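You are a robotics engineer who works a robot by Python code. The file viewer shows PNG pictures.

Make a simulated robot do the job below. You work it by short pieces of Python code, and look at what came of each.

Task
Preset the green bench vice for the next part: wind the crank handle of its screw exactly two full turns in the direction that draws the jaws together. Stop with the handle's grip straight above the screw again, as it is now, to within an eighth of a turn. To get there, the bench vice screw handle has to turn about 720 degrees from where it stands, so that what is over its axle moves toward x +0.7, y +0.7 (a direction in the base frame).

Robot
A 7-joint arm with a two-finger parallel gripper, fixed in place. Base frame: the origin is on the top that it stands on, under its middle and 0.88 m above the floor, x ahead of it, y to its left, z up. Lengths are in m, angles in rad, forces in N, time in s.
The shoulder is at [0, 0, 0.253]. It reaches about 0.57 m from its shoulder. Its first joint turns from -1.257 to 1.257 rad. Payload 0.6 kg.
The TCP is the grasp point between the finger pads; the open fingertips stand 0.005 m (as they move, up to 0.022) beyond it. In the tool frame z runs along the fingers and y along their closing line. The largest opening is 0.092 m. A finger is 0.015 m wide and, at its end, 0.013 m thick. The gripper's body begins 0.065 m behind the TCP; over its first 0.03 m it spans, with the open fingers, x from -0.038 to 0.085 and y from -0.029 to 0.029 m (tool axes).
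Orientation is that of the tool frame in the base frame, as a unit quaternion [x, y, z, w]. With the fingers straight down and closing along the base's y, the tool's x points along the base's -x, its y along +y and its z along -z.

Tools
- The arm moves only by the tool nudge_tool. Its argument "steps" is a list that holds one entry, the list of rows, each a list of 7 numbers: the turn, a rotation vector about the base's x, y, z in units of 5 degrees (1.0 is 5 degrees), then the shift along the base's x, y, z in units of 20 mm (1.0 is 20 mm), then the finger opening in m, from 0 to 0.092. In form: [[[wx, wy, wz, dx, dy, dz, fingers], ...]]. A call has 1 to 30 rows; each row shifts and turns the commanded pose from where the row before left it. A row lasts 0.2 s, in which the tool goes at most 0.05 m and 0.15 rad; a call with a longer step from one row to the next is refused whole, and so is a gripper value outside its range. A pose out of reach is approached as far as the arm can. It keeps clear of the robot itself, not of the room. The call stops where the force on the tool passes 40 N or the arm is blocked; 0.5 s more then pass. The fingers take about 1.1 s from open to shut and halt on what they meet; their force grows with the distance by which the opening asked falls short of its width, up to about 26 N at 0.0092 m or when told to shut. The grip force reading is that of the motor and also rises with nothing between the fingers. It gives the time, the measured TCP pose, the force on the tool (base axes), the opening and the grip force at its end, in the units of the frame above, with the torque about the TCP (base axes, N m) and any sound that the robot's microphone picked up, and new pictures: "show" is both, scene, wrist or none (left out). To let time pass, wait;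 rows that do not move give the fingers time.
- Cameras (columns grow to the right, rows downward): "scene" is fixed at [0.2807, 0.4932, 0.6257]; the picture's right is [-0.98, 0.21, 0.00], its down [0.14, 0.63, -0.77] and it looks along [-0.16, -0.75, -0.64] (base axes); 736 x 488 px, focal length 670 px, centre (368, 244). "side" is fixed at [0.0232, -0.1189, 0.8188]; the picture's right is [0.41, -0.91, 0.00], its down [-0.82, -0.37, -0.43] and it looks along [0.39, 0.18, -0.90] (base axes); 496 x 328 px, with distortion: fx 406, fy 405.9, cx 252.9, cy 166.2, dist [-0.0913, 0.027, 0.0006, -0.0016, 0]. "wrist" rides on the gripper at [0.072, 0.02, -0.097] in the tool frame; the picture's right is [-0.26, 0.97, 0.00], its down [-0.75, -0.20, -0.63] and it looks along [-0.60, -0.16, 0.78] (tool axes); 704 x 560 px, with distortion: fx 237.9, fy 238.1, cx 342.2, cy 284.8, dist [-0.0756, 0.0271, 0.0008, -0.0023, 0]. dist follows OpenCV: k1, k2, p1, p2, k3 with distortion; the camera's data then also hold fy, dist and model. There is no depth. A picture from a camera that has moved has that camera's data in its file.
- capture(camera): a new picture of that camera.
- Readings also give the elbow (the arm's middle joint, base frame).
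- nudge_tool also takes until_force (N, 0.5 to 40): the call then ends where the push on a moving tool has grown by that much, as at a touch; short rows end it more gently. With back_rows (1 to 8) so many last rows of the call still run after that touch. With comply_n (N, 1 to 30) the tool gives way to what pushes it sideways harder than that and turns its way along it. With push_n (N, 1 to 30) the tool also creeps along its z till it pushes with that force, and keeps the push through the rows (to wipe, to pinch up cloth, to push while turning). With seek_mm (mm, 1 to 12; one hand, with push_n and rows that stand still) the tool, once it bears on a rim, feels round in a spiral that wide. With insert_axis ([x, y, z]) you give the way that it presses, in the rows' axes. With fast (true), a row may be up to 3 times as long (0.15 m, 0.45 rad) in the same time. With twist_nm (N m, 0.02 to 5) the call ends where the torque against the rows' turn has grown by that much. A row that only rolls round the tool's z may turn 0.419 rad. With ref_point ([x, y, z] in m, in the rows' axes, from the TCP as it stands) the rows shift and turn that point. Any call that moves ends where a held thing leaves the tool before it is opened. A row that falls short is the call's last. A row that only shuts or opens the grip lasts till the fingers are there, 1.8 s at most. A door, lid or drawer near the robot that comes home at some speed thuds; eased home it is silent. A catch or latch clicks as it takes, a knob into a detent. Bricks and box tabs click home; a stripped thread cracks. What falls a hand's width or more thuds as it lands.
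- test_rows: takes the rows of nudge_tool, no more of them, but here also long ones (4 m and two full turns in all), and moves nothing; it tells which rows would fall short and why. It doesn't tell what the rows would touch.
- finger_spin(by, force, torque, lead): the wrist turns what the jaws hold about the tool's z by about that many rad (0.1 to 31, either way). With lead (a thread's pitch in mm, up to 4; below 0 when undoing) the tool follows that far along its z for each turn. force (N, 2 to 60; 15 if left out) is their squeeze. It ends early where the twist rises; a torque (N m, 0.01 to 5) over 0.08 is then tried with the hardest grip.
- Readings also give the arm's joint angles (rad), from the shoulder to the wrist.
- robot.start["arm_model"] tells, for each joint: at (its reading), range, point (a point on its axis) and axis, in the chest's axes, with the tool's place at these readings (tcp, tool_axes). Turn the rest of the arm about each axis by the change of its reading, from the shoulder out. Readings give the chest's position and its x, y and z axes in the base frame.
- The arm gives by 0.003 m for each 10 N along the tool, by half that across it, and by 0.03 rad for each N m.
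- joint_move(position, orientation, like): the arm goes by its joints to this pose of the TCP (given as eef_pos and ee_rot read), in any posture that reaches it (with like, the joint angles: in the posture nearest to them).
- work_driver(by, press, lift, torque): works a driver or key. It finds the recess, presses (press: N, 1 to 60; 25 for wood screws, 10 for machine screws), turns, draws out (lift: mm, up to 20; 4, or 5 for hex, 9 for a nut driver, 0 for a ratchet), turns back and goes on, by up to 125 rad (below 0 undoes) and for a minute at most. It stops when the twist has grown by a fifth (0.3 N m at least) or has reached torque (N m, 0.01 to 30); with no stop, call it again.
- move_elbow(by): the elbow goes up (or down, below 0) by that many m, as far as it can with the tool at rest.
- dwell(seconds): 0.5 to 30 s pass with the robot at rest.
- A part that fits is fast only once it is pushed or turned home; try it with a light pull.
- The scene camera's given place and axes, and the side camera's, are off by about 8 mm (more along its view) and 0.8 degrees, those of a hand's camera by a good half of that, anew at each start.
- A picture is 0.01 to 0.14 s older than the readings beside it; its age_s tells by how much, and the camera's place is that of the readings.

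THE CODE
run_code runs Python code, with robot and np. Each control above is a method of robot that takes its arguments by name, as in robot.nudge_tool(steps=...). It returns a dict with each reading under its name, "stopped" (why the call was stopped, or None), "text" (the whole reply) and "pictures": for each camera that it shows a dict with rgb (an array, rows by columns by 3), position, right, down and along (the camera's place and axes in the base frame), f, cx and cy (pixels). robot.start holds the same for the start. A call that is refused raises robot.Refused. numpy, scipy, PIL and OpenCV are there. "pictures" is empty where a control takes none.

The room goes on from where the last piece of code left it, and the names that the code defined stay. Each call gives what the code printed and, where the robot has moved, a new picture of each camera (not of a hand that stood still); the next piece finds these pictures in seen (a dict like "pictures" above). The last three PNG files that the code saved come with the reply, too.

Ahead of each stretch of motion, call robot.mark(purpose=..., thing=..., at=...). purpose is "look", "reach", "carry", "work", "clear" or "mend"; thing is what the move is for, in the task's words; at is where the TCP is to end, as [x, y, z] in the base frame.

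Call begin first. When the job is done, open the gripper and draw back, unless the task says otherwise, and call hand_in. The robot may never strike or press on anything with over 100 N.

Request:
begin()

```text
The code runs in /workdir/runs/start0.
time_s: 0.0
eef_pos: [0.1707, -0.1121, 0.3233]
ee_rot: [0.0, 1.0, 0.0, 0.001]
force: [0.3, -0.7, 0.2]
wrist_torque: [0.0, 0.02, 0.0]
width: 0.0921
grip_force: 0.0
joint angles: [0.379, 0.0, -0.199, 1.349, 0.002, 1.791, -0.581]
elbow: [0.0217, -0.0125, 0.4424]
chest position: [0.0005, 0.0003, 0.2526]
chest axes: [[1.0, 0.0, 0.0], [0.0, 1.0, 0.0], [0.0, 0.0, 1.0]]
at 0 s; pictures: scene, wrist, side
```

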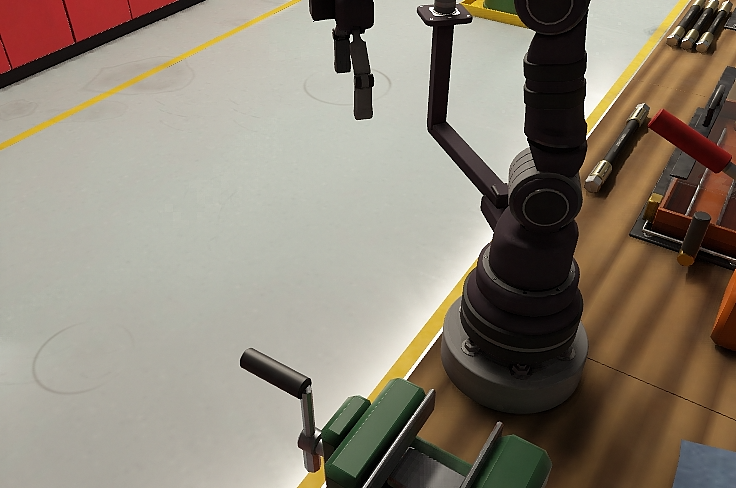

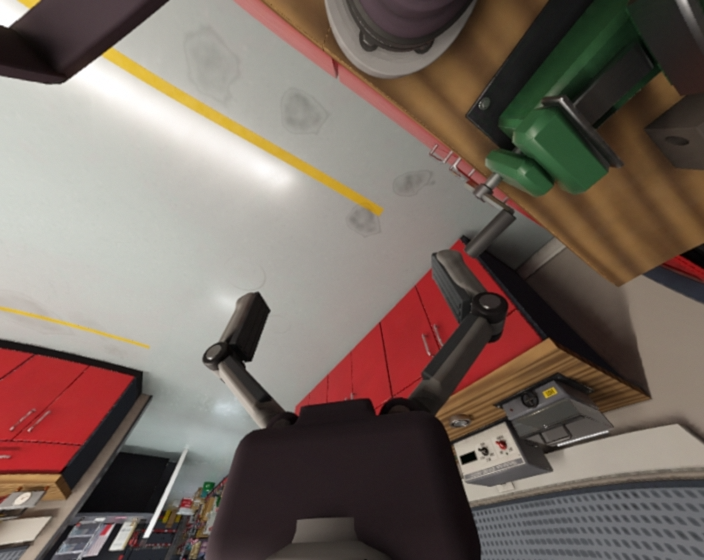

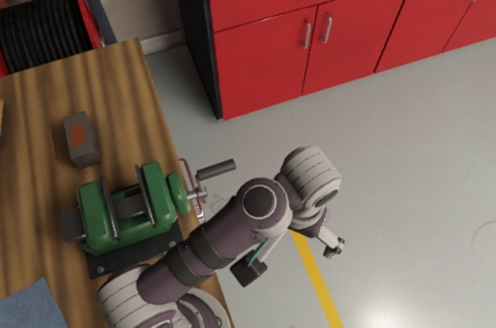

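```python
import cv2, json
from PIL import Image
S=robot.start
print(S.keys())
for k,v in S.items():
    if k!='pictures': print(k, v)
for c,p in S['pictures'].items():
    print(c, {k:(v if k!='rgb' else v.shape) for k,v in p.items()})
def crop(img,x0,y0,x1,y1,s,name,grid=10):
    im=cv2.resize(img[y0:y1,x0:x1],None,fx=s,fy=s,interpolation=cv2.INTER_CUBIC).copy()
    for x in range((x0//grid+1)*grid,x1,grid):
        X=int((x-x0+0.5)*s)
        cv2.line(im,(X,0),(X,6),(255,255,0),1)
        if x%(2*grid)==0: cv2.putText(im,str(x),(X-12,20),cv2.FONT_HERSHEY_SIMPLEX,0.4,(0,0,255),1)
    for y in range((y0//grid+1)*grid,y1,grid):
        Y=int((y-y0+0.5)*s)
        cv2.line(im,(0,Y),(6,Y),(255,255,0),1)
        if y%(2*grid)==0: cv2.putText(im,str(y),(8,Y+4),cv2.FONT_HERSHEY_SIMPLEX,0.4,(0,0,255),1)
    Image.fromarray(im).save(name)
P=S['pictures']
crop(P['scene']['rgb'],225,335,385,488,6,'a.png')
crop(P['side']['rgb'],140,140,260,240,8,'b.png')
crop(P['wrist']['rgb'],440,130,570,270,7,'c.png')
```

```text
dict_keys(['stopped', 'text', 'time_s', 'eef_pos', 'ee_rot', 'force', 'wrist_torque', 'width', 'grip_force', 'joint angles', 'elbow', 'chest position', 'chest axes', 'pictures', 'arm_model'])
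stopped None
text time_s: 0.0
eef_pos: [0.1707, -0.1121, 0.3233]
ee_rot: [0.0, 1.0, 0.0, 0.001]
force: [0.3, -0.7, 0.2]
wrist_torque: [0.0, 0.02, 0.0]
width: 0.0921
grip_force: 0.0
joint angles: [0.379, 0.0, -0.199, 1.349, 0.002, 1.791, -0.581]
elbow: [0.0217, -0.0125, 0.4424]
chest position: [0.0005, 0.0003, 0.2526]
chest axes: [[1.0, 0.0, 0.0], [0.0, 1.0, 0.0], [0.0, 0.0, 1.0]]
time_s 0.0
eef_pos [0.1707, -0.1121, 0.3233]
ee_rot [0.0, 1.0, 0.0, 0.001]
force [0.3, -0.7, 0.2]
wrist_torque [0.0, 0.02, 0.0]
width 0.0921
grip_force 0.0
joint angles [0.379, 0.0, -0.199, 1.349, 0.002, 1.791, -0.581]
elbow [0.0217, -0.0125, 0.4424]
chest position [0.0005, 0.0003, 0.2526]
chest axes [[1.0, 0.0, 0.0], [0.0, 1.0, 0.0], [0.0, 0.0, 1.0]]
arm_model {'at': [0.37821, -0.00052, -0.19984, 1.34896, 0.00209, 1.79158, -0.5805], 'range': [[-1.20428, 1.20428], [-1.46608, 2.05949], [-2.56563, 2.56563], [0.03491, 2.56563], [-1.46608, 1.46608], [-2.00713, 2.00713], [-3.00197, 3.00197]], 'point': [[0.0, 0.0, -0.103], [0.0, 0.0, 0.0], [0.0, 0.0, 0.057], [0.0188, -0.0123, 0.19], [0.1314, -0.0857, 0.2436], [0.1698, -0.1109, 0.254], [0.1699, -0.111, 0.196]], 'axis': [[0.0, 0.0, -1.0], [0.3693, 0.9293, 0.0], [-0.0006, 0.0002, 1.0], [0.5464, 0.8375, 0.0001], [0.1848, -0.1204, -0.9754], [0.5481, 0.8364, 0.0006], [0.0017, -0.0004, -1.0]], 'slides': [False, False, False, False, False, False, False], 'tcp': [0.1701, -0.111, 0.07], 'tool_axes': [[-1.0, -0.0004, -0.0017], [-0.0004, 1.0, -0.0004], [0.0017, -0.0004, -1.0]]}
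scene {'position': array([0.2807, 0.4932, 0.6257]), 'right': array([-0.9775,  0.2109,  0.    ]), 'down': array([ 0.1353,  0.627 , -0.7672]), 'along': array([-0.1618, -0.7499, -0.6414]), 'f': 670.4, 'cx': 368.0, 'cy': 244.0, 'age_s': 0.077, 'rgb': (488, 736, 3)}
wrist {'position': array([ 0.0975, -0.092 ,  0.4207]), 'right': array([ 0.2613,  0.9653, -0.0017]), 'down': array([ 0.7527, -0.2026,  0.6263]), 'along': array([ 0.6042, -0.165 , -0.7795]), 'f': 237.9, 'cx': 342.2, 'cy': 284.8, 'fy': 238.1, 'dist': array([-0.0756,  0.0271,  0.0008, -0.0023,  0.    ]), 'model': 'radial', 'age_s': 0.086, 'rgb': (560, 704, 3)}
side {'position': array([ 0.0232, -0.1189,  0.8188]), 'right': array([ 0.415 , -0.9098,  0.    ]), 'down': array([-0.8208, -0.3744, -0.4314]), 'along': array([ 0.3925,  0.179 , -0.9022]), 'f': 406.0, 'cx': 252.9, 'cy': 166.2, 'fy': 405.9, 'dist': array([-0.0913,  0.027 ,  0.0006, -0.0016,  0.    ]), 'model': 'radial', 'age_s': 0.087, 'rgb': (328, 496, 3)}
at 0 s; pictures: a.png, b.png, c.png
```

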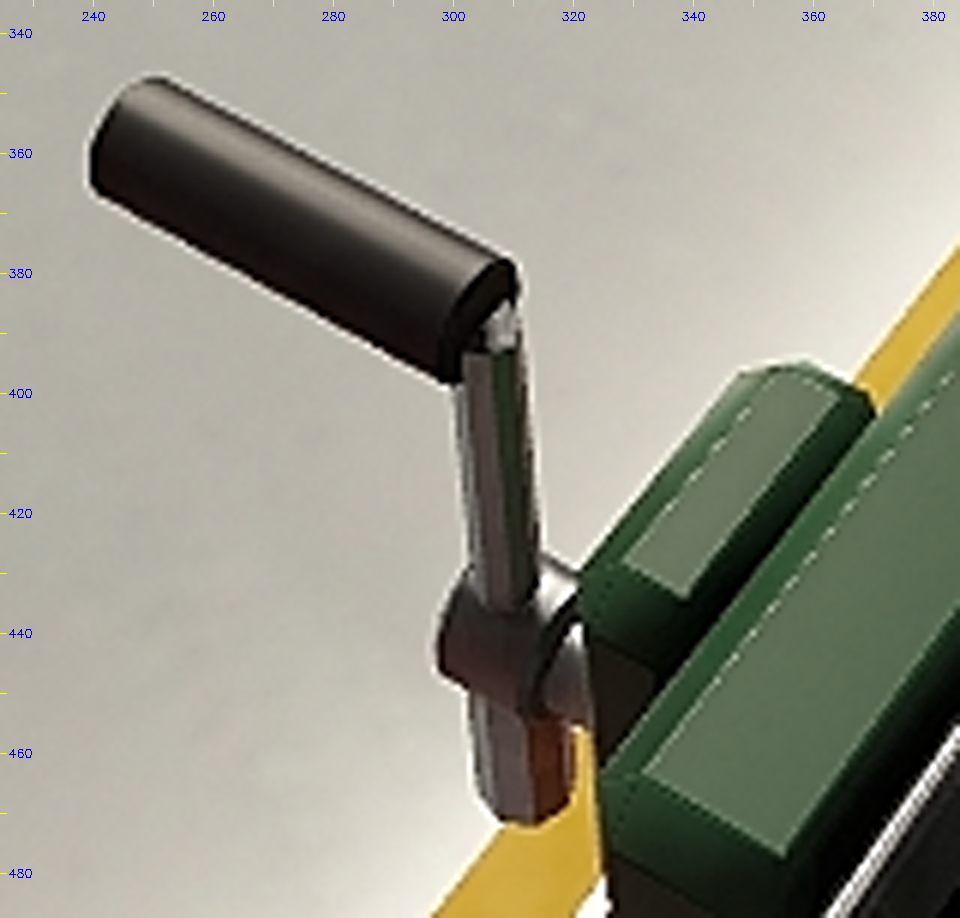

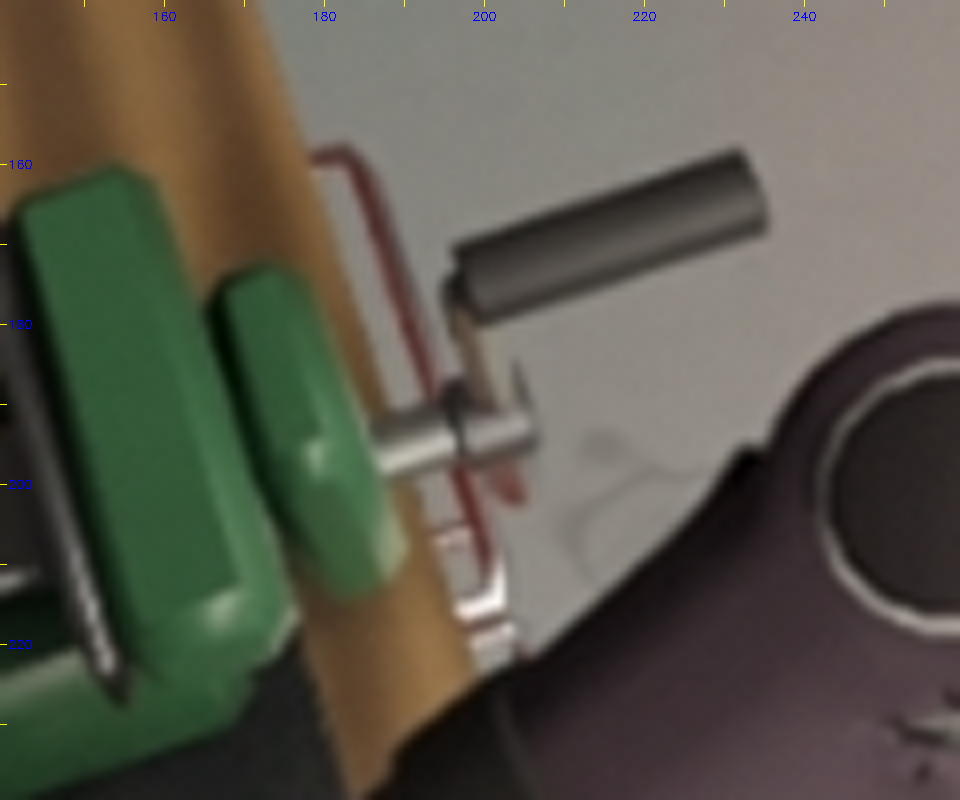

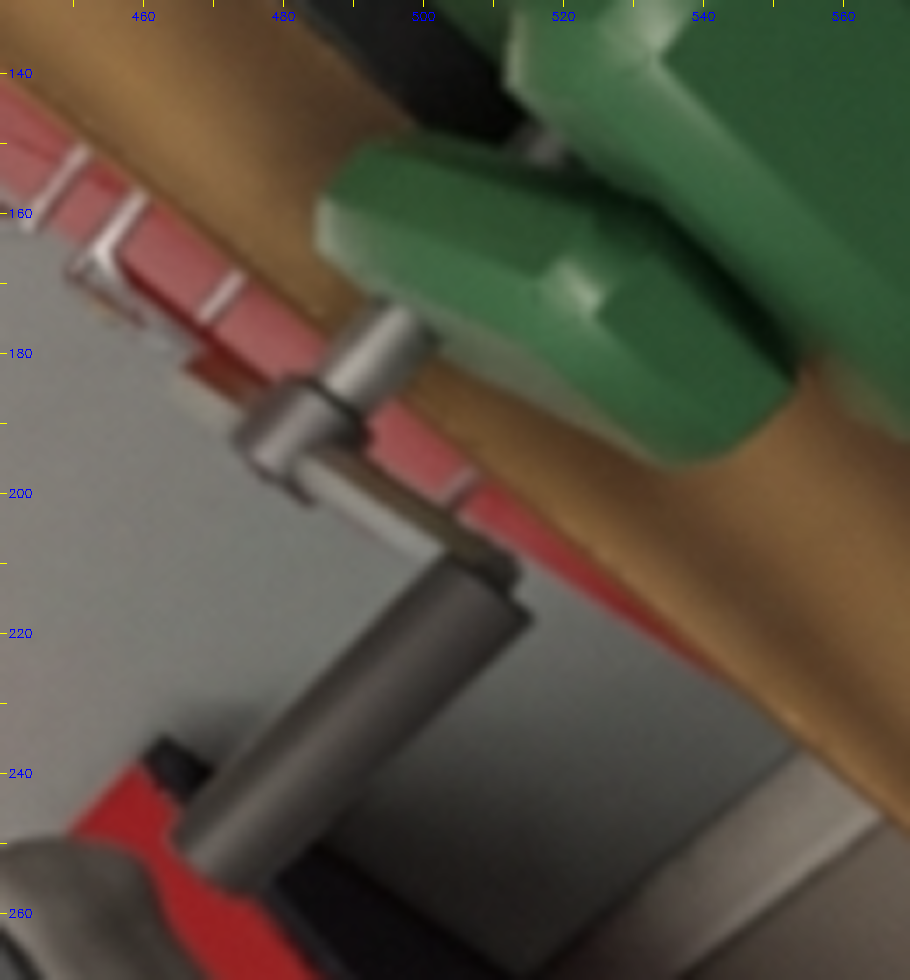

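```python
def ray(p,u,v):
    f=p['f']; fy=p.get('fy',f)
    K=np.array([[f,0,p['cx']],[0,fy,p['cy']],[0,0,1.]])
    d=np.array(p.get('dist',np.zeros(5)),float)
    x=cv2.undistortPointsIter(np.array([[[u,v]]],float),K,d,None,None,(3,100,1e-9))[0,0]
    r=np.array(p['right'])*x[0]+np.array(p['down'])*x[1]+np.array(p['along'])
    return np.array(p['position']),r/np.linalg.norm(r)
def proj(p,X):
    X=np.atleast_2d(X)-np.array(p['position'])
    R=np.array([p['right'],p['down'],p['along']])
    Xc=X@R.T
    f=p['f']; fy=p.get('fy',f)
    K=np.array([[f,0,p['cx']],[0,fy,p['cy']],[0,0,1.]])
    d=np.array(p.get('dist',np.zeros(5)),float)
    return cv2.projectPoints(Xc,np.zeros(3),np.zeros(3),K,d)[0][:,0]
def tri(obs):
    A=np.zeros((3,3));b=np.zeros(3)
    for p,uv in obs:
        o,r=ray(p,*uv);M=np.eye(3)-np.outer(r,r);A+=M;b+=M@o
    X=np.linalg.solve(A,b)
    res=[np.round(proj(p,X)[0]-uv,1) for p,uv in obs]
    return X,res
pts={'free':dict(scene=(245.5,357),side=(233.5,163.5),wrist=(470,252)),
'inner':dict(scene=(304.5,388),side=(198,175),wrist=(509,214)),
'hub':dict(scene=(308.5,441.5),side=(201.5,193.3),wrist=(482.5,191))}
for k,o in pts.items():
    print(k,*tri([(P[c],uv) for c,uv in o.items()]))
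    for a,b in (('scene','side'),('scene','wrist'),('side','wrist')):
        print('   ',a,b,*tri([(P[c],o[c]) for c in (a,b)]))
crop(P['scene']['rgb'],280,0,480,160,5,'a.png')
crop(P['side']['rgb'],0,80,360,328,3,'b.png')
crop(P['scene']['rgb'],280,200,736,488,2,'c.png')
```

```text
free [0.31151009 0.04858265 0.12690378] [array([-5.6, -1.3]), array([2.1, 2.2]), array([ 4.8, -2.7])]
    scene side [0.30895803 0.05368809 0.13154308] [array([-3.1, -0.9]), array([-1. ,  1.3])]
    scene wrist [0.31089127 0.04447587 0.12379854] [array([-4.9, -2.4]), array([ 1.1, -3.5])]
    side wrist [0.32424653 0.05407514 0.1097019 ] [array([ 2.7, -0.4]), array([ 3. , -2.2])]
inner [0.26247956 0.09805276 0.12703465] [array([-7.5, -0.7]), array([2.3, 2.3]), array([ 6.7, -4.4])]
    scene side [0.25935044 0.10323185 0.1329787 ] [array([-3.7, -0.9]), array([-1.3,  1.4])]
    scene wrist [0.26156373 0.09371591 0.12381713] [array([-6.9, -2.3]), array([ 2. , -5.2])]
    side wrist [0.27891004 0.11054972 0.09860897] [array([ 2.3, -1.2]), array([ 2.4, -3.1])]
hub [0.26055913 0.10007788 0.04284302] [array([-3.6,  0. ]), array([2.3, 1.1]), array([ 4.2, -2.9])]
    scene side [0.25813717 0.10417643 0.04842054] [array([-0.9, -0.2]), array([-0.3,  0.3])]
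    scene wrist [0.26081736 0.09654235 0.0397792 ] [array([-4.1, -1.2]), array([ 1. , -2.8])]
    side wrist [0.27530299 0.11332214 0.00786143] [array([ 1.8, -1.1]), array([ 1.5, -2.5])]
at 0 s; pictures: a.png, b.png, c.png
```

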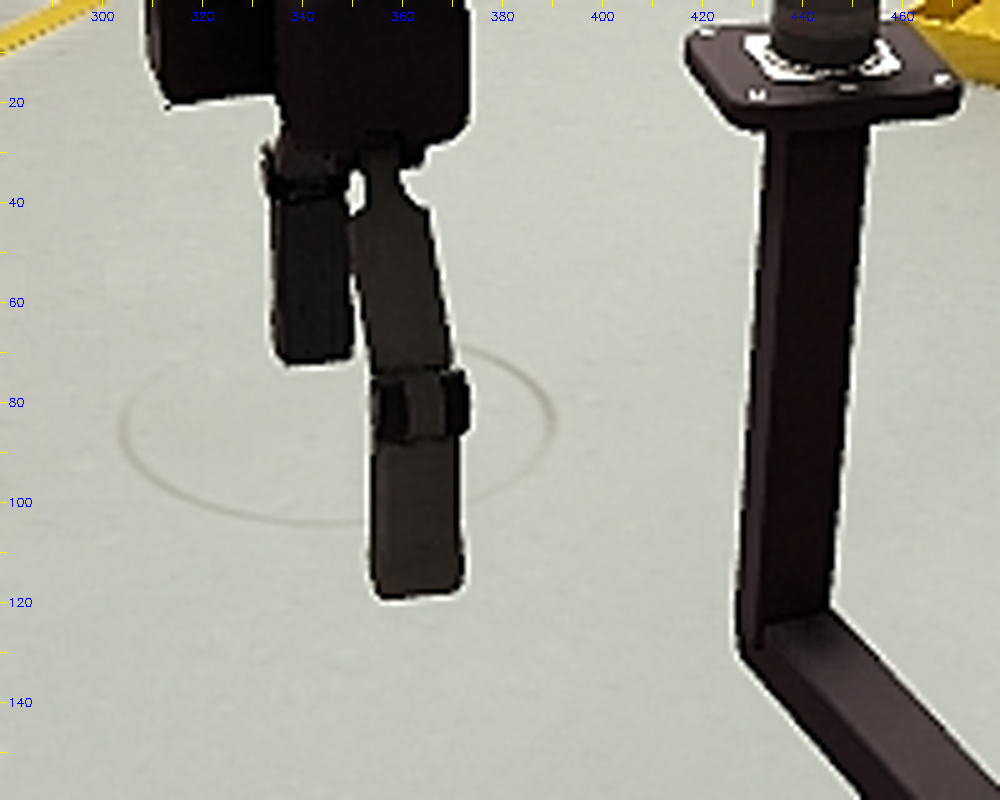

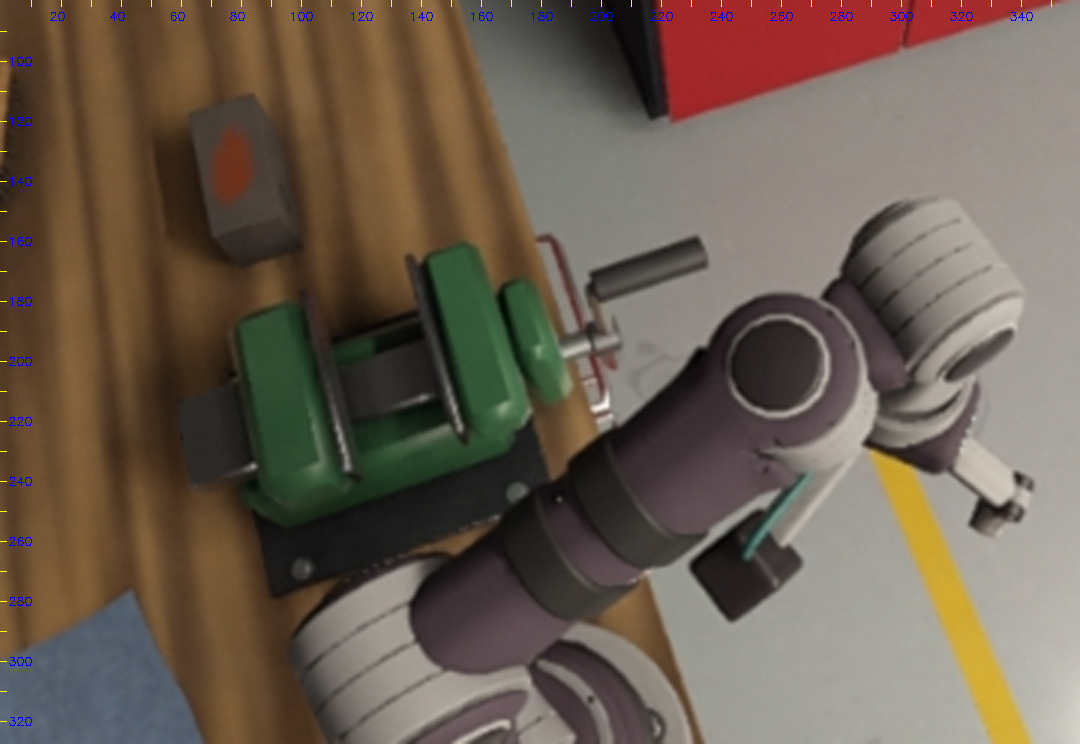

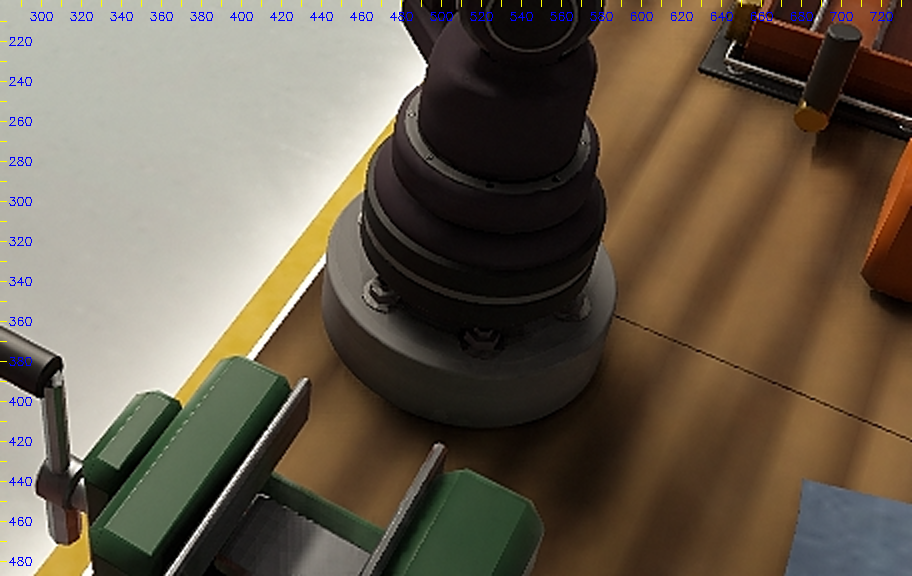

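```python
from scipy.spatial.transform import Rotation as Ro
from scipy.optimize import least_squares
tcp0=np.array(S['eef_pos']); R0=Ro.from_quat(S['ee_rot'])
for y in (0.059,0.046,-0.046,-0.059):
    X=tcp0+R0.apply([[0.0075,y,0.005],[-0.0075,y,0.005]])
    print(y,{c:np.round(proj(P[c],X),1).tolist() for c in P})
def onz(p,uv,z):
    o,r=ray(p,*uv); return o+r*(z-o[2])/r[2]
a=np.array([1,-1,0])/2**.5; t=np.array([1,1,0])/2**.5; ez=np.array([0,0,1.])
for c,uvs in dict(side=[(141,39),(178,159),(199,222),(229,315)],scene=[(440,333),(411,371),(590,133),(692,0)],wrist=[(270,3),(340,60),(440,141),(555,236),(620,286)]).items():
    for uv in uvs:
        X=onz(P[c],uv,0); print(c,uv,np.round(X,3),round(X@a,4),round(X@t,4))
AM=S['arm_model']
def fk(q):
    R=np.eye(3); p=np.zeros(3); pts=[]
    for i in range(7):
        ax=np.array(AM['axis'][i]); ax=ax/np.linalg.norm(ax); pt=np.array(AM['point'][i])
        pts.append(R@pt+p)
        Ri=Ro.from_rotvec(ax*(q[i]-AM['at'][i])).as_matrix()
        p=p+R@(pt-Ri@pt); R=R@Ri
    ch=np.array([0.0005,0.0003,0.2526])
    return R@np.array(AM['tcp'])+p+ch, R@np.array(AM['tool_axes']).T, np.array(pts)+ch
def Rg(phi,th):
    d=-ez*np.cos(phi)+t*np.sin(phi)
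    z=d*np.cos(th)-a*np.sin(th); x=a*np.cos(th)+d*np.sin(th)
    return np.array([x,np.cross(z,x),z]).T
lo,hi=np.array(AM['range']).T
def ik(p,R,q0):
    def f(q):
        pp,RR,_=fk(q)
        return np.r_[(pp-p)*100,Ro.from_matrix(RR@R.T).as_rotvec()*20,(q-q0)*0.05]
    r=least_squares(f,np.clip(q0,lo+1e-3,hi-1e-3),bounds=(lo,hi)); return r.x,np.linalg.norm(r.fun[:6])
C=np.array([0.26,0.10,0.045])+a*0.047
for phi,th in ((15,15),(25,18),(35,18),(45,18)):
    q=np.array([0,0.5,0,1.3,0,1.2,-2.2]);Q=[];E=[]
    for al in np.radians(np.arange(0,361,20)):
        q,e=ik(C+0.084*(ez*np.cos(al)+t*np.sin(al)),Rg(*np.radians([phi,th])),q);Q.append(q);E.append(e)
    Q=np.array(Q);print(phi,th,np.round(Q.min(0),2),np.round(Q.max(0),2),round(max(E),3))
crop(P['wrist']['rgb'],180,230,530,450,3,'a.png')
```

```text
0.059 {'scene': [[367.6, 112.7], [351.8, 114.3]], 'wrist': [[455.0, 238.4], [454.4, 263.3]], 'side': [[251.5, 225.9], [256.3, 215.7]]}
0.046 {'scene': [[364.7, 106.1], [349.2, 107.7]], 'wrist': [[428.3, 244.2], [429.6, 268.5]], 'side': [[260.8, 230.0], [265.5, 219.7]]}
-0.046 {'scene': [[346.6, 64.7], [332.5, 66.0]], 'wrist': [[258.0, 282.5], [270.0, 301.8]], 'side': [[328.4, 259.5], [332.6, 248.6]]}
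-0.059 {'scene': [[344.3, 59.5], [330.4, 60.8]], 'wrist': [[237.5, 287.2], [250.4, 305.9]], 'side': [[338.2, 263.7], [342.3, 252.8]]}
side (141, 39) [0.599 0.472 0.   ] 0.0893 0.7575
side (178, 159) [0.326 0.205 0.   ] 0.0853 0.3752
side (199, 222) [0.214 0.093 0.   ] 0.0858 0.2169
side (229, 315) [ 0.072 -0.046  0.   ] 0.0838 0.0182
scene (440, 333) [ 0.071 -0.049  0.   ] 0.085 0.0158
scene (411, 371) [0.123 0.002 0.   ] 0.0852 0.0881
scene (590, 133) [-0.337 -0.46   0.   ] 0.0871 -0.5639
scene (692, 0) [-0.9   -1.021  0.   ] 0.0852 -1.3581
wrist (270, 3) [-0.015 -0.15   0.   ] 0.0956 -0.1172
wrist (340, 60) [ 0.054 -0.083  0.   ] 0.0967 -0.0209
wrist (440, 141) [0.185 0.043 0.   ] 0.1004 0.1609
wrist (555, 236) [0.413 0.271 0.   ] 0.1003 0.484
wrist (620, 286) [0.601 0.466 0.   ] 0.095 0.7547
15 15 [-0.03  0.54 -0.04  0.9  -0.47  0.38 -2.53] [ 0.29  1.35  0.28  1.99 -0.22  0.99 -2.07] 0.0
25 18 [ 0.09  0.58 -0.07  1.08 -0.66  0.33 -2.67] [ 0.42  1.35  0.29  2.   -0.38  0.8  -2.11] 0.0
35 18 [ 0.17  0.61 -0.11  1.25 -0.82  0.24 -2.82] [ 0.52  1.39  0.27  2.04 -0.5   0.58 -2.21] 0.0
45 18 [ 0.26  0.67 -0.14  1.31 -0.97  0.2  -2.97] [ 0.63  1.47  0.27  2.06 -0.62  0.43 -2.35] 0.0
at 0 s; pictures: a.png
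```

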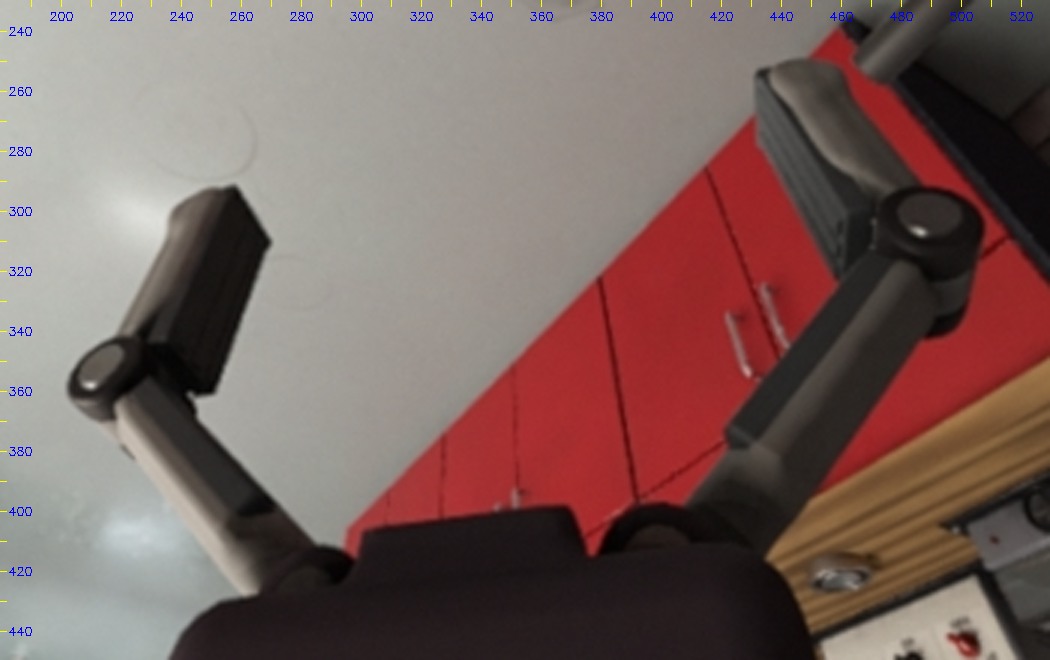

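```python
from scipy.spatial.transform import Slerp
def rows_from(poses,p,R):
    rows=[]
    for pp,RR,w in poses:
        rv=Ro.from_matrix(RR@R.T).as_rotvec()
        rows.append([*(np.degrees(rv)/5).tolist(),*((pp-p)/0.02).tolist(),float(w)])
        p,R=pp,RR
    return rows
def ease(n,k=0.25):
    s=(np.arange(n)+0.5)/n
    v=np.minimum(1,np.minimum(s,1-s)/k); v=np.sin(v*np.pi/2)
    return np.cumsum(v)/v.sum()
RG=Rg(*np.radians([20,18]))
G=np.array([0.26,0.10,0.129])+a*0.047
pre=G-RG[:,2]*0.07
n=24; s=ease(n)
sl=Slerp([0,1],Ro.from_matrix([R0.as_matrix(),RG]))
ctrl=pre-RG[:,2]*0.09
poses=[((1-u)**2*tcp0+2*u*(1-u)*ctrl+u*u*pre, sl(u).as_matrix(), 0.092+(0.06-0.092)*u) for u in s]
rows1=rows_from(poses,tcp0,R0.as_matrix())
print(np.round(pre,4),np.round(Ro.from_matrix(RG@R0.as_matrix().T).as_rotvec(),3))
print(max(np.linalg.norm(r[:3])*np.radians(5) for r in rows1),max(np.linalg.norm(r[3:6])*0.02 for r in rows1))
print(robot.test_rows(steps=[rows1])['text'])
Cc=G-ez*0.084
pp=[poses[i] for i in (5,11,17,23)]+[(G,RG,0.06)]+[(Cc+0.084*(ez*np.cos(al)+t*np.sin(al)),RG,0.06) for al in np.radians(np.arange(30,721,30))]
print(robot.test_rows(steps=[rows_from(pp,tcp0,R0.as_matrix())])['text'])
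```

```text
Traceback (most recent call last):
  File "code4", line 20, in <module>
    poses=[((1-u)**2*tcp0+2*u*(1-u)*ctrl+u*u*pre, sl(u).as_matrix(), 0.092+(0.06-0.092)*u) for u in s]
                                                  ~~^^^
ValueError: Interpolation times must be within the range [0, 1], both inclusive.
at 0 s; pictures: none, as the robot has not moved
```

```python
def ease(n,k=0.25):
    s=(np.arange(n)+0.5)/n
    v=np.minimum(1,np.minimum(s,1-s)/k); v=np.sin(v*np.pi/2)
    return np.clip(np.cumsum(v)/v.sum(),0,1)
s=ease(n)
poses=[((1-u)**2*tcp0+2*u*(1-u)*ctrl+u*u*pre, sl(u).as_matrix(), 0.092+(0.06-0.092)*u) for u in s]
rows1=rows_from(poses,tcp0,R0.as_matrix())
print(np.round(pre,4),np.round(Ro.from_matrix(RG@R0.as_matrix().T).as_rotvec(),3))
print(max(np.linalg.norm(r[:3])*np.radians(5) for r in rows1),max(np.linalg.norm(r[3:6])*0.02 for r in rows1))
print(robot.test_rows(steps=[rows1])['text'])
Cc=G-ez*0.084
pp=[poses[i] for i in (5,11,17,23)]+[(G,RG,0.06)]+[(Cc+0.084*(ez*np.cos(al)+t*np.sin(al)),RG,0.06) for al in np.radians(np.arange(30,721,30))]
print(robot.test_rows(steps=[rows_from(pp,tcp0,R0.as_matrix())])['text'])
```

```text
[0.2924 0.0354 0.1916] [ 0.197 -0.563  2.358]
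0.12370012417830122 0.015100277689584822
every row is in reach
every row is in reach
at 0 s; pictures: scene, wrist, side
```

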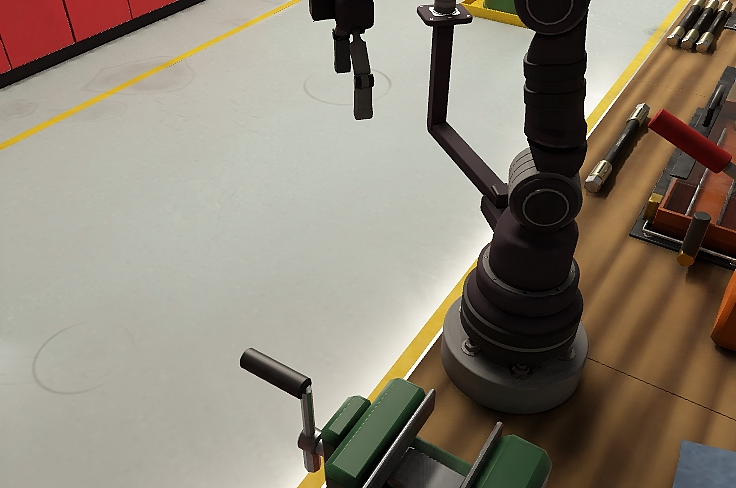

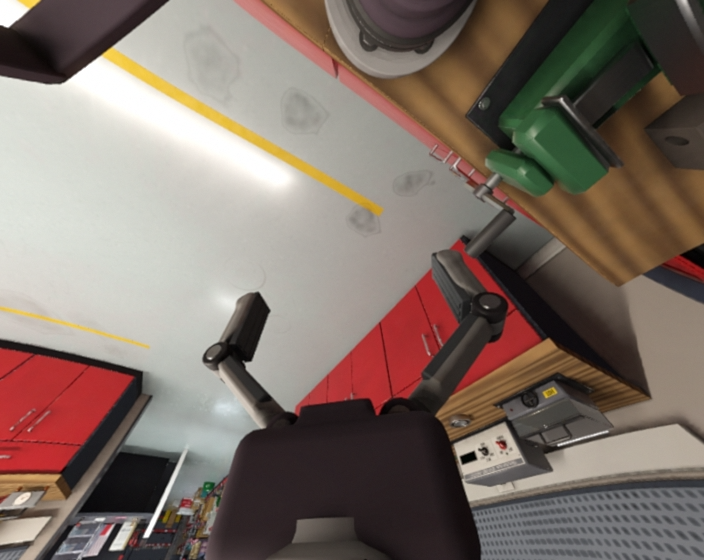

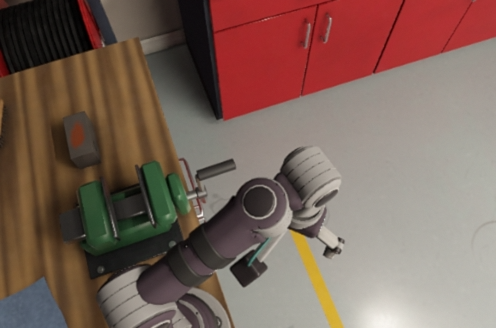

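```python
robot.mark(purpose="reach",thing="bench vice screw handle grip",at=G.tolist())
r1=robot.nudge_tool(steps=[rows1],show="both")
print(r1['text'])
P1={c:robot.capture(camera=c)['pictures'][c] for c in ('scene','wrist','side')}
print(np.round(Ro.from_matrix(Ro.from_quat(r1['ee_rot']).as_matrix()@RG.T).as_rotvec(),4), np.array(r1['eef_pos'])-pre)
```

```text
time_s: 5.5
eef_pos: [0.2926, 0.0368, 0.1919]
ee_rot: [0.909, -0.346, -0.076, -0.218]
force: [0.4, 0.5, 0.6]
wrist_torque: [0.04, -0.01, 0.04]
width: 0.06
grip_force: 0.0
joint angles: [0.789, 0.733, 1.133, 1.447, 0.522, 1.166, -2.728]
elbow: [0.1091, -0.0796, 0.3888]
joints allow a turn about the tool's z of: [6.283, -1.396]
chest position: [0.0005, 0.0003, 0.2526]
chest axes: [[1.0, 0.0, 0.0], [0.0, 1.0, 0.0], [0.0, 0.0, 1.0]]
[ 0.0008 -0.0022  0.0016] [0.00017098 0.00143014 0.00034094]
at 6 s; pictures: scene, wrist, side
```

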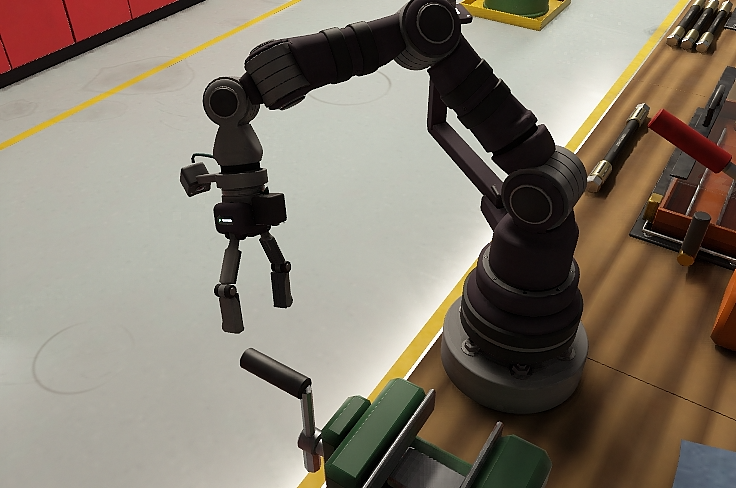

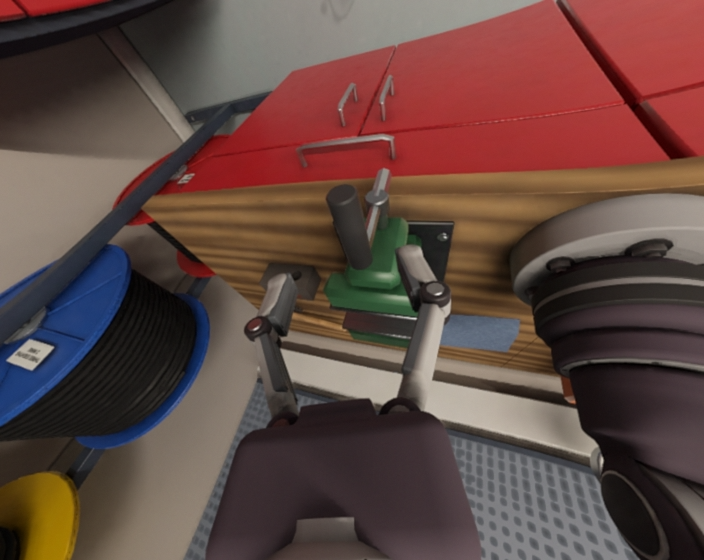

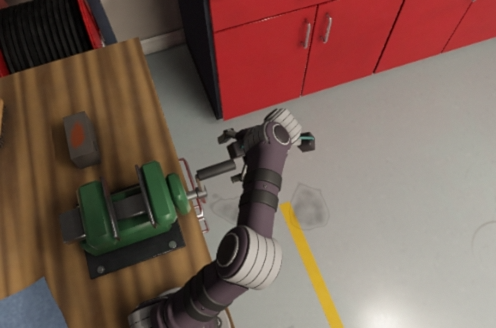

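```python
def gam(im,g=0.6): return (255*(im/255.)**g).astype(np.uint8)
crop(gam(P1['wrist']['rgb']),310,155,430,290,8,'a.png')
crop(gam(P1['scene']['rgb']),200,240,320,345,8,'b.png')
crop(gam(P1['wrist']['rgb']),230,200,480,350,4,'c.png')
print({k:v for k,v in P1['wrist'].items() if k!='rgb'})
```

```text
{'position': array([ 0.3299, -0.061 ,  0.2501]), 'right': array([-0.8358, -0.485 , -0.2572]), 'down': array([-0.4374,  0.3052,  0.8458]), 'along': array([-0.3317,  0.8195, -0.4672]), 'f': 237.9, 'cx': 342.2, 'cy': 284.8, 'fy': 238.1, 'dist': array([-0.0756,  0.0271,  0.0008, -0.0023,  0.    ]), 'model': 'radial', 'age_s': 0.08}
at 6 s; pictures: a.png, b.png, c.png
```

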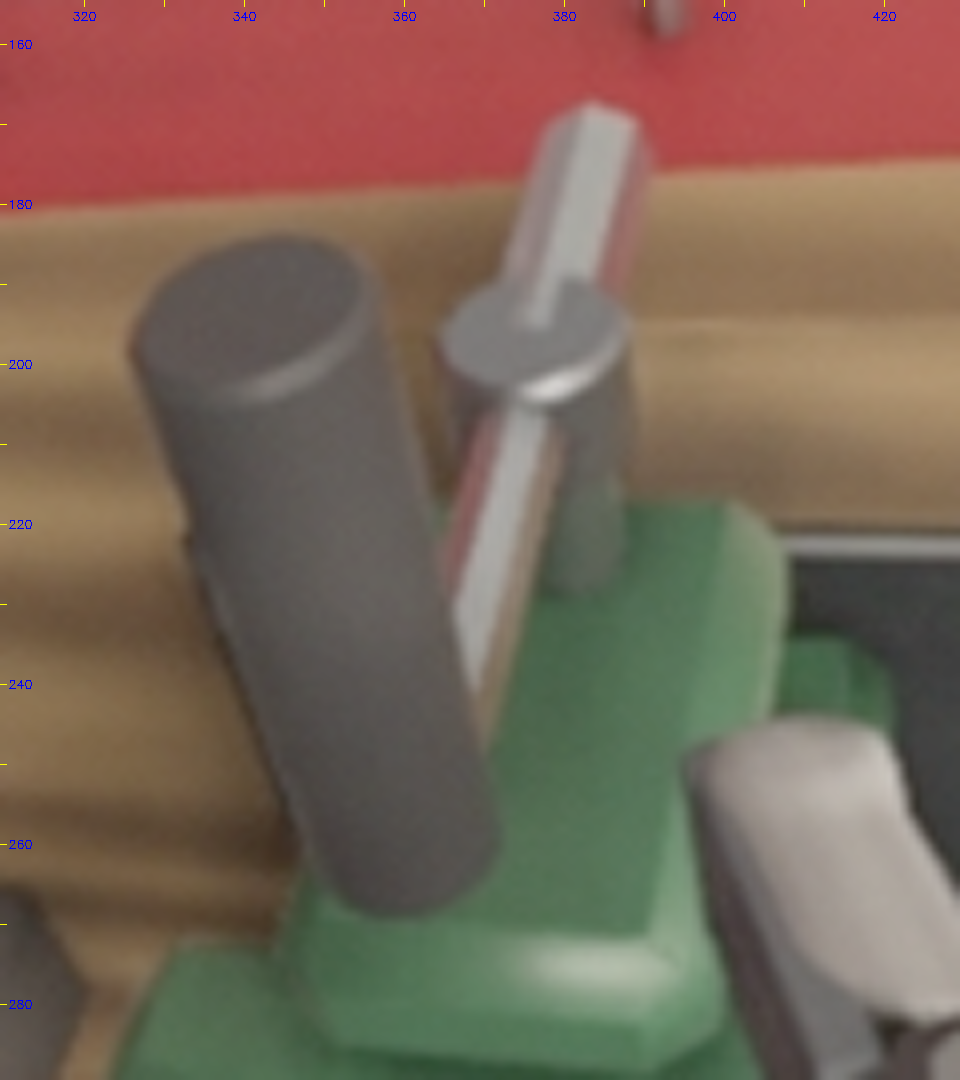

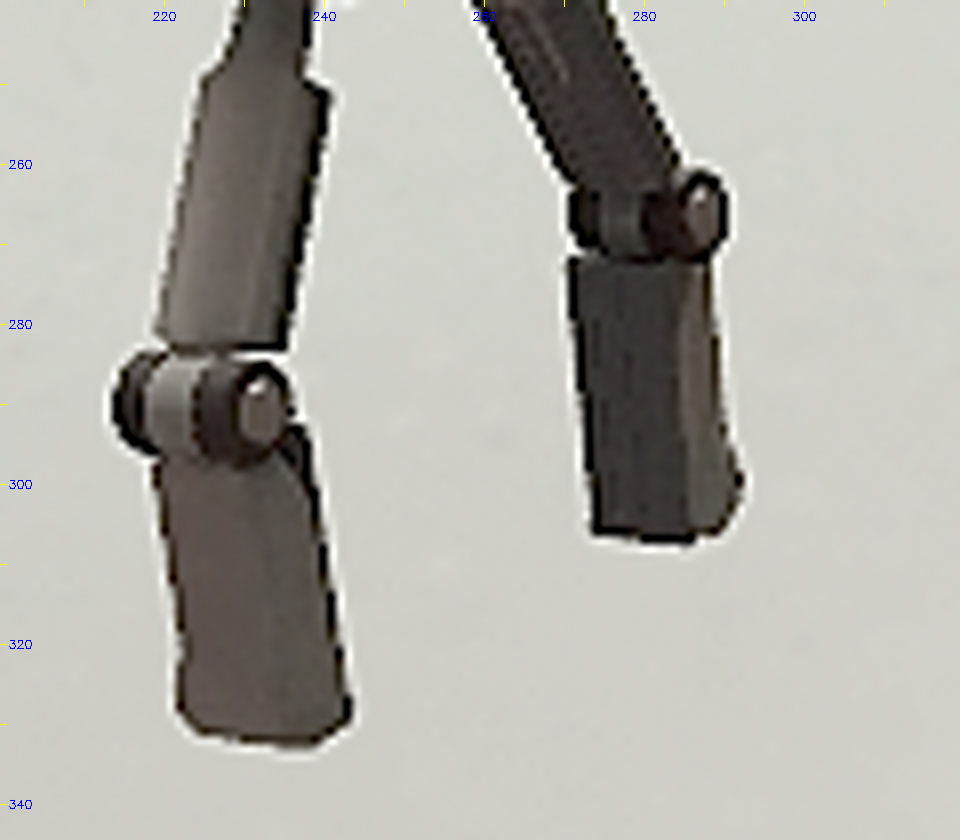

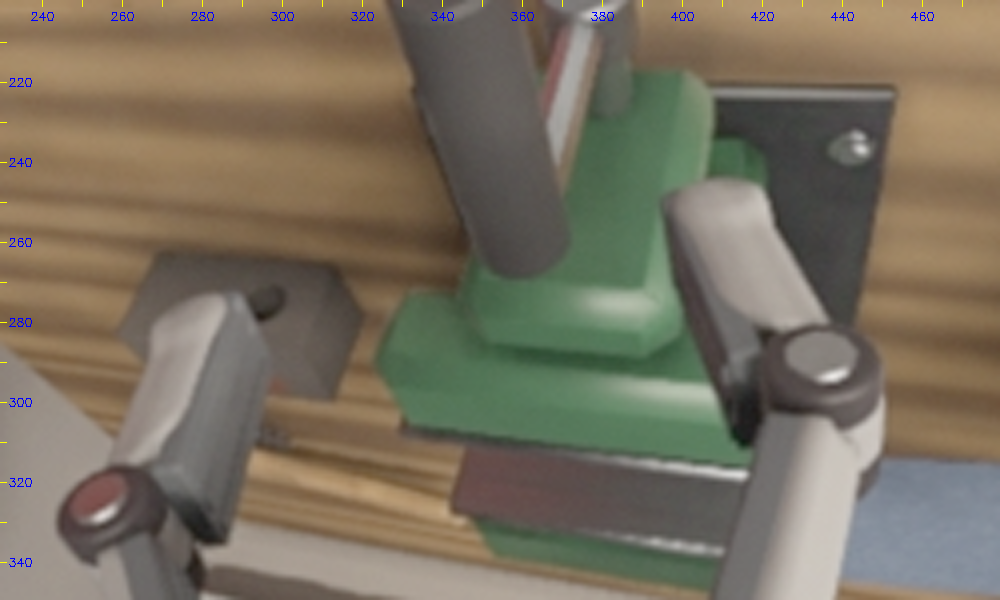

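```python
def tool_of(p):
    # tool pose consistent with the wrist camera's given pose
    Rc=np.array([p['right'],p['down'],p['along']]).T
    return Rc
T0=(np.array(S['eef_pos']),Ro.from_quat(S['ee_rot']).as_matrix())
T1=(np.array(r1['eef_pos']),Ro.from_quat(r1['ee_rot']).as_matrix())
def adj(p,d):
    Rc=np.array([p['right'],p['down'],p['along']]).T
    q=dict(p); q['position']=np.array(p['position'])+Rc@d[:3]
    Rn=Rc@Ro.from_rotvec(d[3:]).as_matrix()
    q['right'],q['down'],q['along']=Rn.T
    return q
def V(A,T,Z): return a*A+t*T+ez*Z
names='af ain aout th zh R al z92 z60 xk yk zk ae bA bT bZ cA cT cZ'.split()
x0=np.r_[np.zeros(18),0.122,0.116,0.186,0.255,0.045,0.084,0,0.005,0.018,0.01,0.043,-0.02,0.085,0.05,0.16,0.008,0.07,0.15,0.006]
def unpack(x):
    m=dict(zip(names,x[18:]))
    cams=dict(sc=adj(P['scene'],x[:6]),si=adj(P['side'],x[6:12]),w0=adj(P['wrist'],x[12:18]),w1=adj(P1['wrist'],x[12:18]))
    return m,cams
def resid(x,verb=False):
    m,c=unpack(x); out=[]
    def ob(cam,X,uv,sg,nm=''):
        e=proj(c[cam],X)[0]-uv; out.extend(e/sg)
        if verb: print(cam,nm,np.round(e,1))
    gt=m['th']+m['R']*np.sin(m['al']); gz=m['zh']+m['R']*np.cos(m['al'])
    F=V(m['aout'],gt,gz); I=V(m['ain'],gt,gz); H=V(m['af'],m['th'],m['zh'])
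    ob('sc',F,(245.7,356.8),.7,'F');ob('si',F,(233.7,163.3),.6,'F');ob('w0',F,(470,252),.8,'F');ob('w1',F,(341.5,194.3),.6,'F')
    ob('sc',I,(303.8,387.9),.7,'I');ob('si',I,(198,175),.6,'I');ob('w0',I,(509.5,213.5),.8,'I');ob('w1',I,(360.5,260.5),1,'I')
    ob('sc',H,(303,436),1.5,'H');ob('si',H,(205.7,192),.8,'H');ob('w0',H,(478,196),1,'H');ob('w1',H,(376.3,196.5),.6,'H')
    def tl(T,v): return T[0]+T[1]@np.array(v)
    for cam,T,v,uv in (('w0',T0,(.0075,-.046,m['z92']),(257.5,291.5)),('w0',T0,(-.0075,-.046,m['z92']),(270,310)),('w0',T0,(.0075,.046,m['z92']),(432,253)),('w0',T0,(-.0075,.046,m['z92']),(432.5,277)),
        ('w1',T1,(.0075,.03,m['z60']),(395.5,249.5)),('w1',T1,(.0075,-.03,m['z60']),(288,273)),('w1',T1,(-.0075,-.03,m['z60']),(297,291)),
        ('sc',T1,(.0075,.03,m['z60']),(273.7,306)),('sc',T1,(-.0075,.03,m['z60']),(286,307.3)),('sc',T1,(-.0075,-.03,m['z60']),(243.5,329)),
        ('sc',T0,(.0075,-.046,m['z92']),(349.7,71.8)),('sc',T0,(-.0075,-.046,m['z92']),(335,72.7)),
        ('w1',T1,(m['xk'],m['yk'],m['zk']),(434.5,288.5)),('w1',T1,(m['xk'],-m['yk'],m['zk']),(253.5,324)),
        ('sc',T1,(-m['xk'],m['yk'],m['zk']),(287.3,266.3)),('sc',T1,(-m['xk'],-m['yk'],m['zk']),(232.3,290.7))):
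        ob(cam,tl(T,v),uv,1.2,'finger')
    B=V(m['bA'],m['bT'],m['bZ'])
    ob('si',B,(172,243.7),.7,'bolt');ob('w0',B,(484,104),1,'bolt');ob('w1',B,(442.3,236.3),.8,'bolt')
    for cam,uvs in dict(si=[(141,39),(178,159),(199,222),(229,315)],sc=[(440,333),(411,371),(590,133),(692,0)]).items():
        for uv in uvs: out.append((onz(c[cam],uv,0)@a-m['ae'])/0.003)
    out.extend(x[:3]/[.005,.005,.008]);out.extend(x[3:6]/.009);out.extend(x[6:9]/[.005,.005,.008]);out.extend(x[9:12]/.009)
    out.extend(x[12:15]/[.003,.003,.004]);out.extend(x[15:18]/.005)
    out.append(m['al']/0.03);out.append((m['z92']-.005)/.002);out.append((m['bZ']-.008)/.005)
    out.extend((x[-3:]-x0[-3:])*100)
    return np.array(out)
sol=least_squares(resid,x0,loss='soft_l1',x_scale=0.01)
resid(sol.x,True)
sd=np.sqrt(np.diag(np.linalg.inv(sol.jac.T@sol.jac)))
print(np.round(sol.x[:18].reshape(3,6),4))
for k,v,e in zip(names,sol.x[18:],sd[18:]): print(k,round(v,4),round(e,4))
```

```text
sc F [0.8 0.1]
si F [0.  0.3]
w0 F [-0.3  0.7]
w1 F [-0.3 -0. ]
sc I [-0.  -0.1]
si I [0.1 0.2]
w0 I [ 0.1 -0.1]
w1 I [-0.   0.1]
sc H [ 2.1 -0.7]
si H [-0.7 -1.3]
w0 H [0.5 0.3]
w1 H [ 0.1 -0.3]
w0 finger [ 3.5 -0.3]
w0 finger [2.7 0.1]
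w0 finger [-0.5  0.8]
w0 finger [-0.2  0.3]
w1 finger [-0.2 -2. ]
w1 finger [-0.7 -0.7]
w1 finger [0.2 1.3]
sc finger [-2.2 -0.1]
sc finger [-2.2  0.1]
sc finger [-0.8 -0.2]
sc finger [ 0.2 -0.3]
sc finger [0.9 0.1]
w1 finger [-0.1 -0.3]
w1 finger [-0.5  0.4]
sc finger [-1.2  0.7]
sc finger [ 0.3 -0.1]
si bolt [0.1 0.1]
w0 bolt [ 0.5 -0. ]
w1 bolt [ 0.1 -0.2]
[[-0.0049 -0.0023 -0.004   0.0054  0.0019  0.0017]
 [ 0.003   0.0038  0.0033 -0.0045  0.0048 -0.0071]
 [-0.0036 -0.0039 -0.0006  0.0045  0.0142  0.0019]]
af 0.1227 0.0012
ain 0.1179 0.0009
aout 0.1876 0.0008
th 0.249 0.0008
zh 0.0477 0.0025
R 0.0799 0.0015
al 0.0071 0.0092
z92 0.0046 0.0017
z60 0.0143 0.0018
xk 0.0095 0.0009
yk 0.0381 0.0006
zk -0.0241 0.0018
ae 0.0914 0.002
bA 0.0267 0.0016
bT 0.1773 0.0009
bZ 0.0102 0.0029
cA 0.07 0.01
cT 0.15 0.01
cZ 0.006 0.01
at 6 s; pictures: none, as the robot has not moved
```

```python
m,cams=unpack(sol.x)
print('fk',np.round(fk(r1['joint angles'])[0],4), r1['eef_pos'])
Gax=V(0.160,m['th']+m['R']*np.sin(m['al']),m['zh']+m['R']*np.cos(m['al']))
G=Gax-RG[:,2]*0.002
p1=(np.array(r1['eef_pos'])+pre)/2
print(np.round(G,4), np.round(RG.T@(G-p1),4))
s=ease(7,0.4)
side=(G-p1)-RG[:,2]*((G-p1)@RG[:,2])
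poses=[(p1+side*min(1,u*1.6)+RG[:,2]*((G-p1)@RG[:,2])*u,RG,0.06-0.018*u) for u in s]+[(G,RG,0.0)]
robot.mark(purpose="reach",thing="bench vice screw handle grip",at=G.tolist())
r2=robot.nudge_tool(steps=[rows_from(poses,p1,RG)],show="both")
print(r2['text'])
P2={c:robot.capture(camera=c)['pictures'][c] for c in ('scene','wrist','side')}
crop(gam(P2['wrist']['rgb']),250,170,450,370,5,'a.png')
crop(gam(P2['scene']['rgb']),200,260,380,488,4,'b.png')
```

```text
fk [0.2929 0.0365 0.1913] [0.2926, 0.0368, 0.1919]
[0.2896 0.0624 0.1293] [0.0002 0.0058 0.0676]
time_s: 8.2
eef_pos: [0.2887, 0.0629, 0.1283]
ee_rot: [0.909, -0.345, -0.077, -0.218]
force: [0.6, 0.9, 0.6]
wrist_torque: [0.03, -0.01, 0.0]
width: 0.0212
grip_force: 25.9
joint angles: [0.73, 0.885, 1.107, 1.637, 0.475, 0.853, -2.66]
elbow: [0.129, -0.0867, 0.3661]
joints allow a turn about the tool's z of: [6.109, -1.047]
chest position: [0.0005, 0.0003, 0.2526]
chest axes: [[1.0, 0.0, 0.0], [0.0, 1.0, 0.0], [0.0, 0.0, 1.0]]
at 8 s; pictures: scene, wrist, side, a.png, b.png
```

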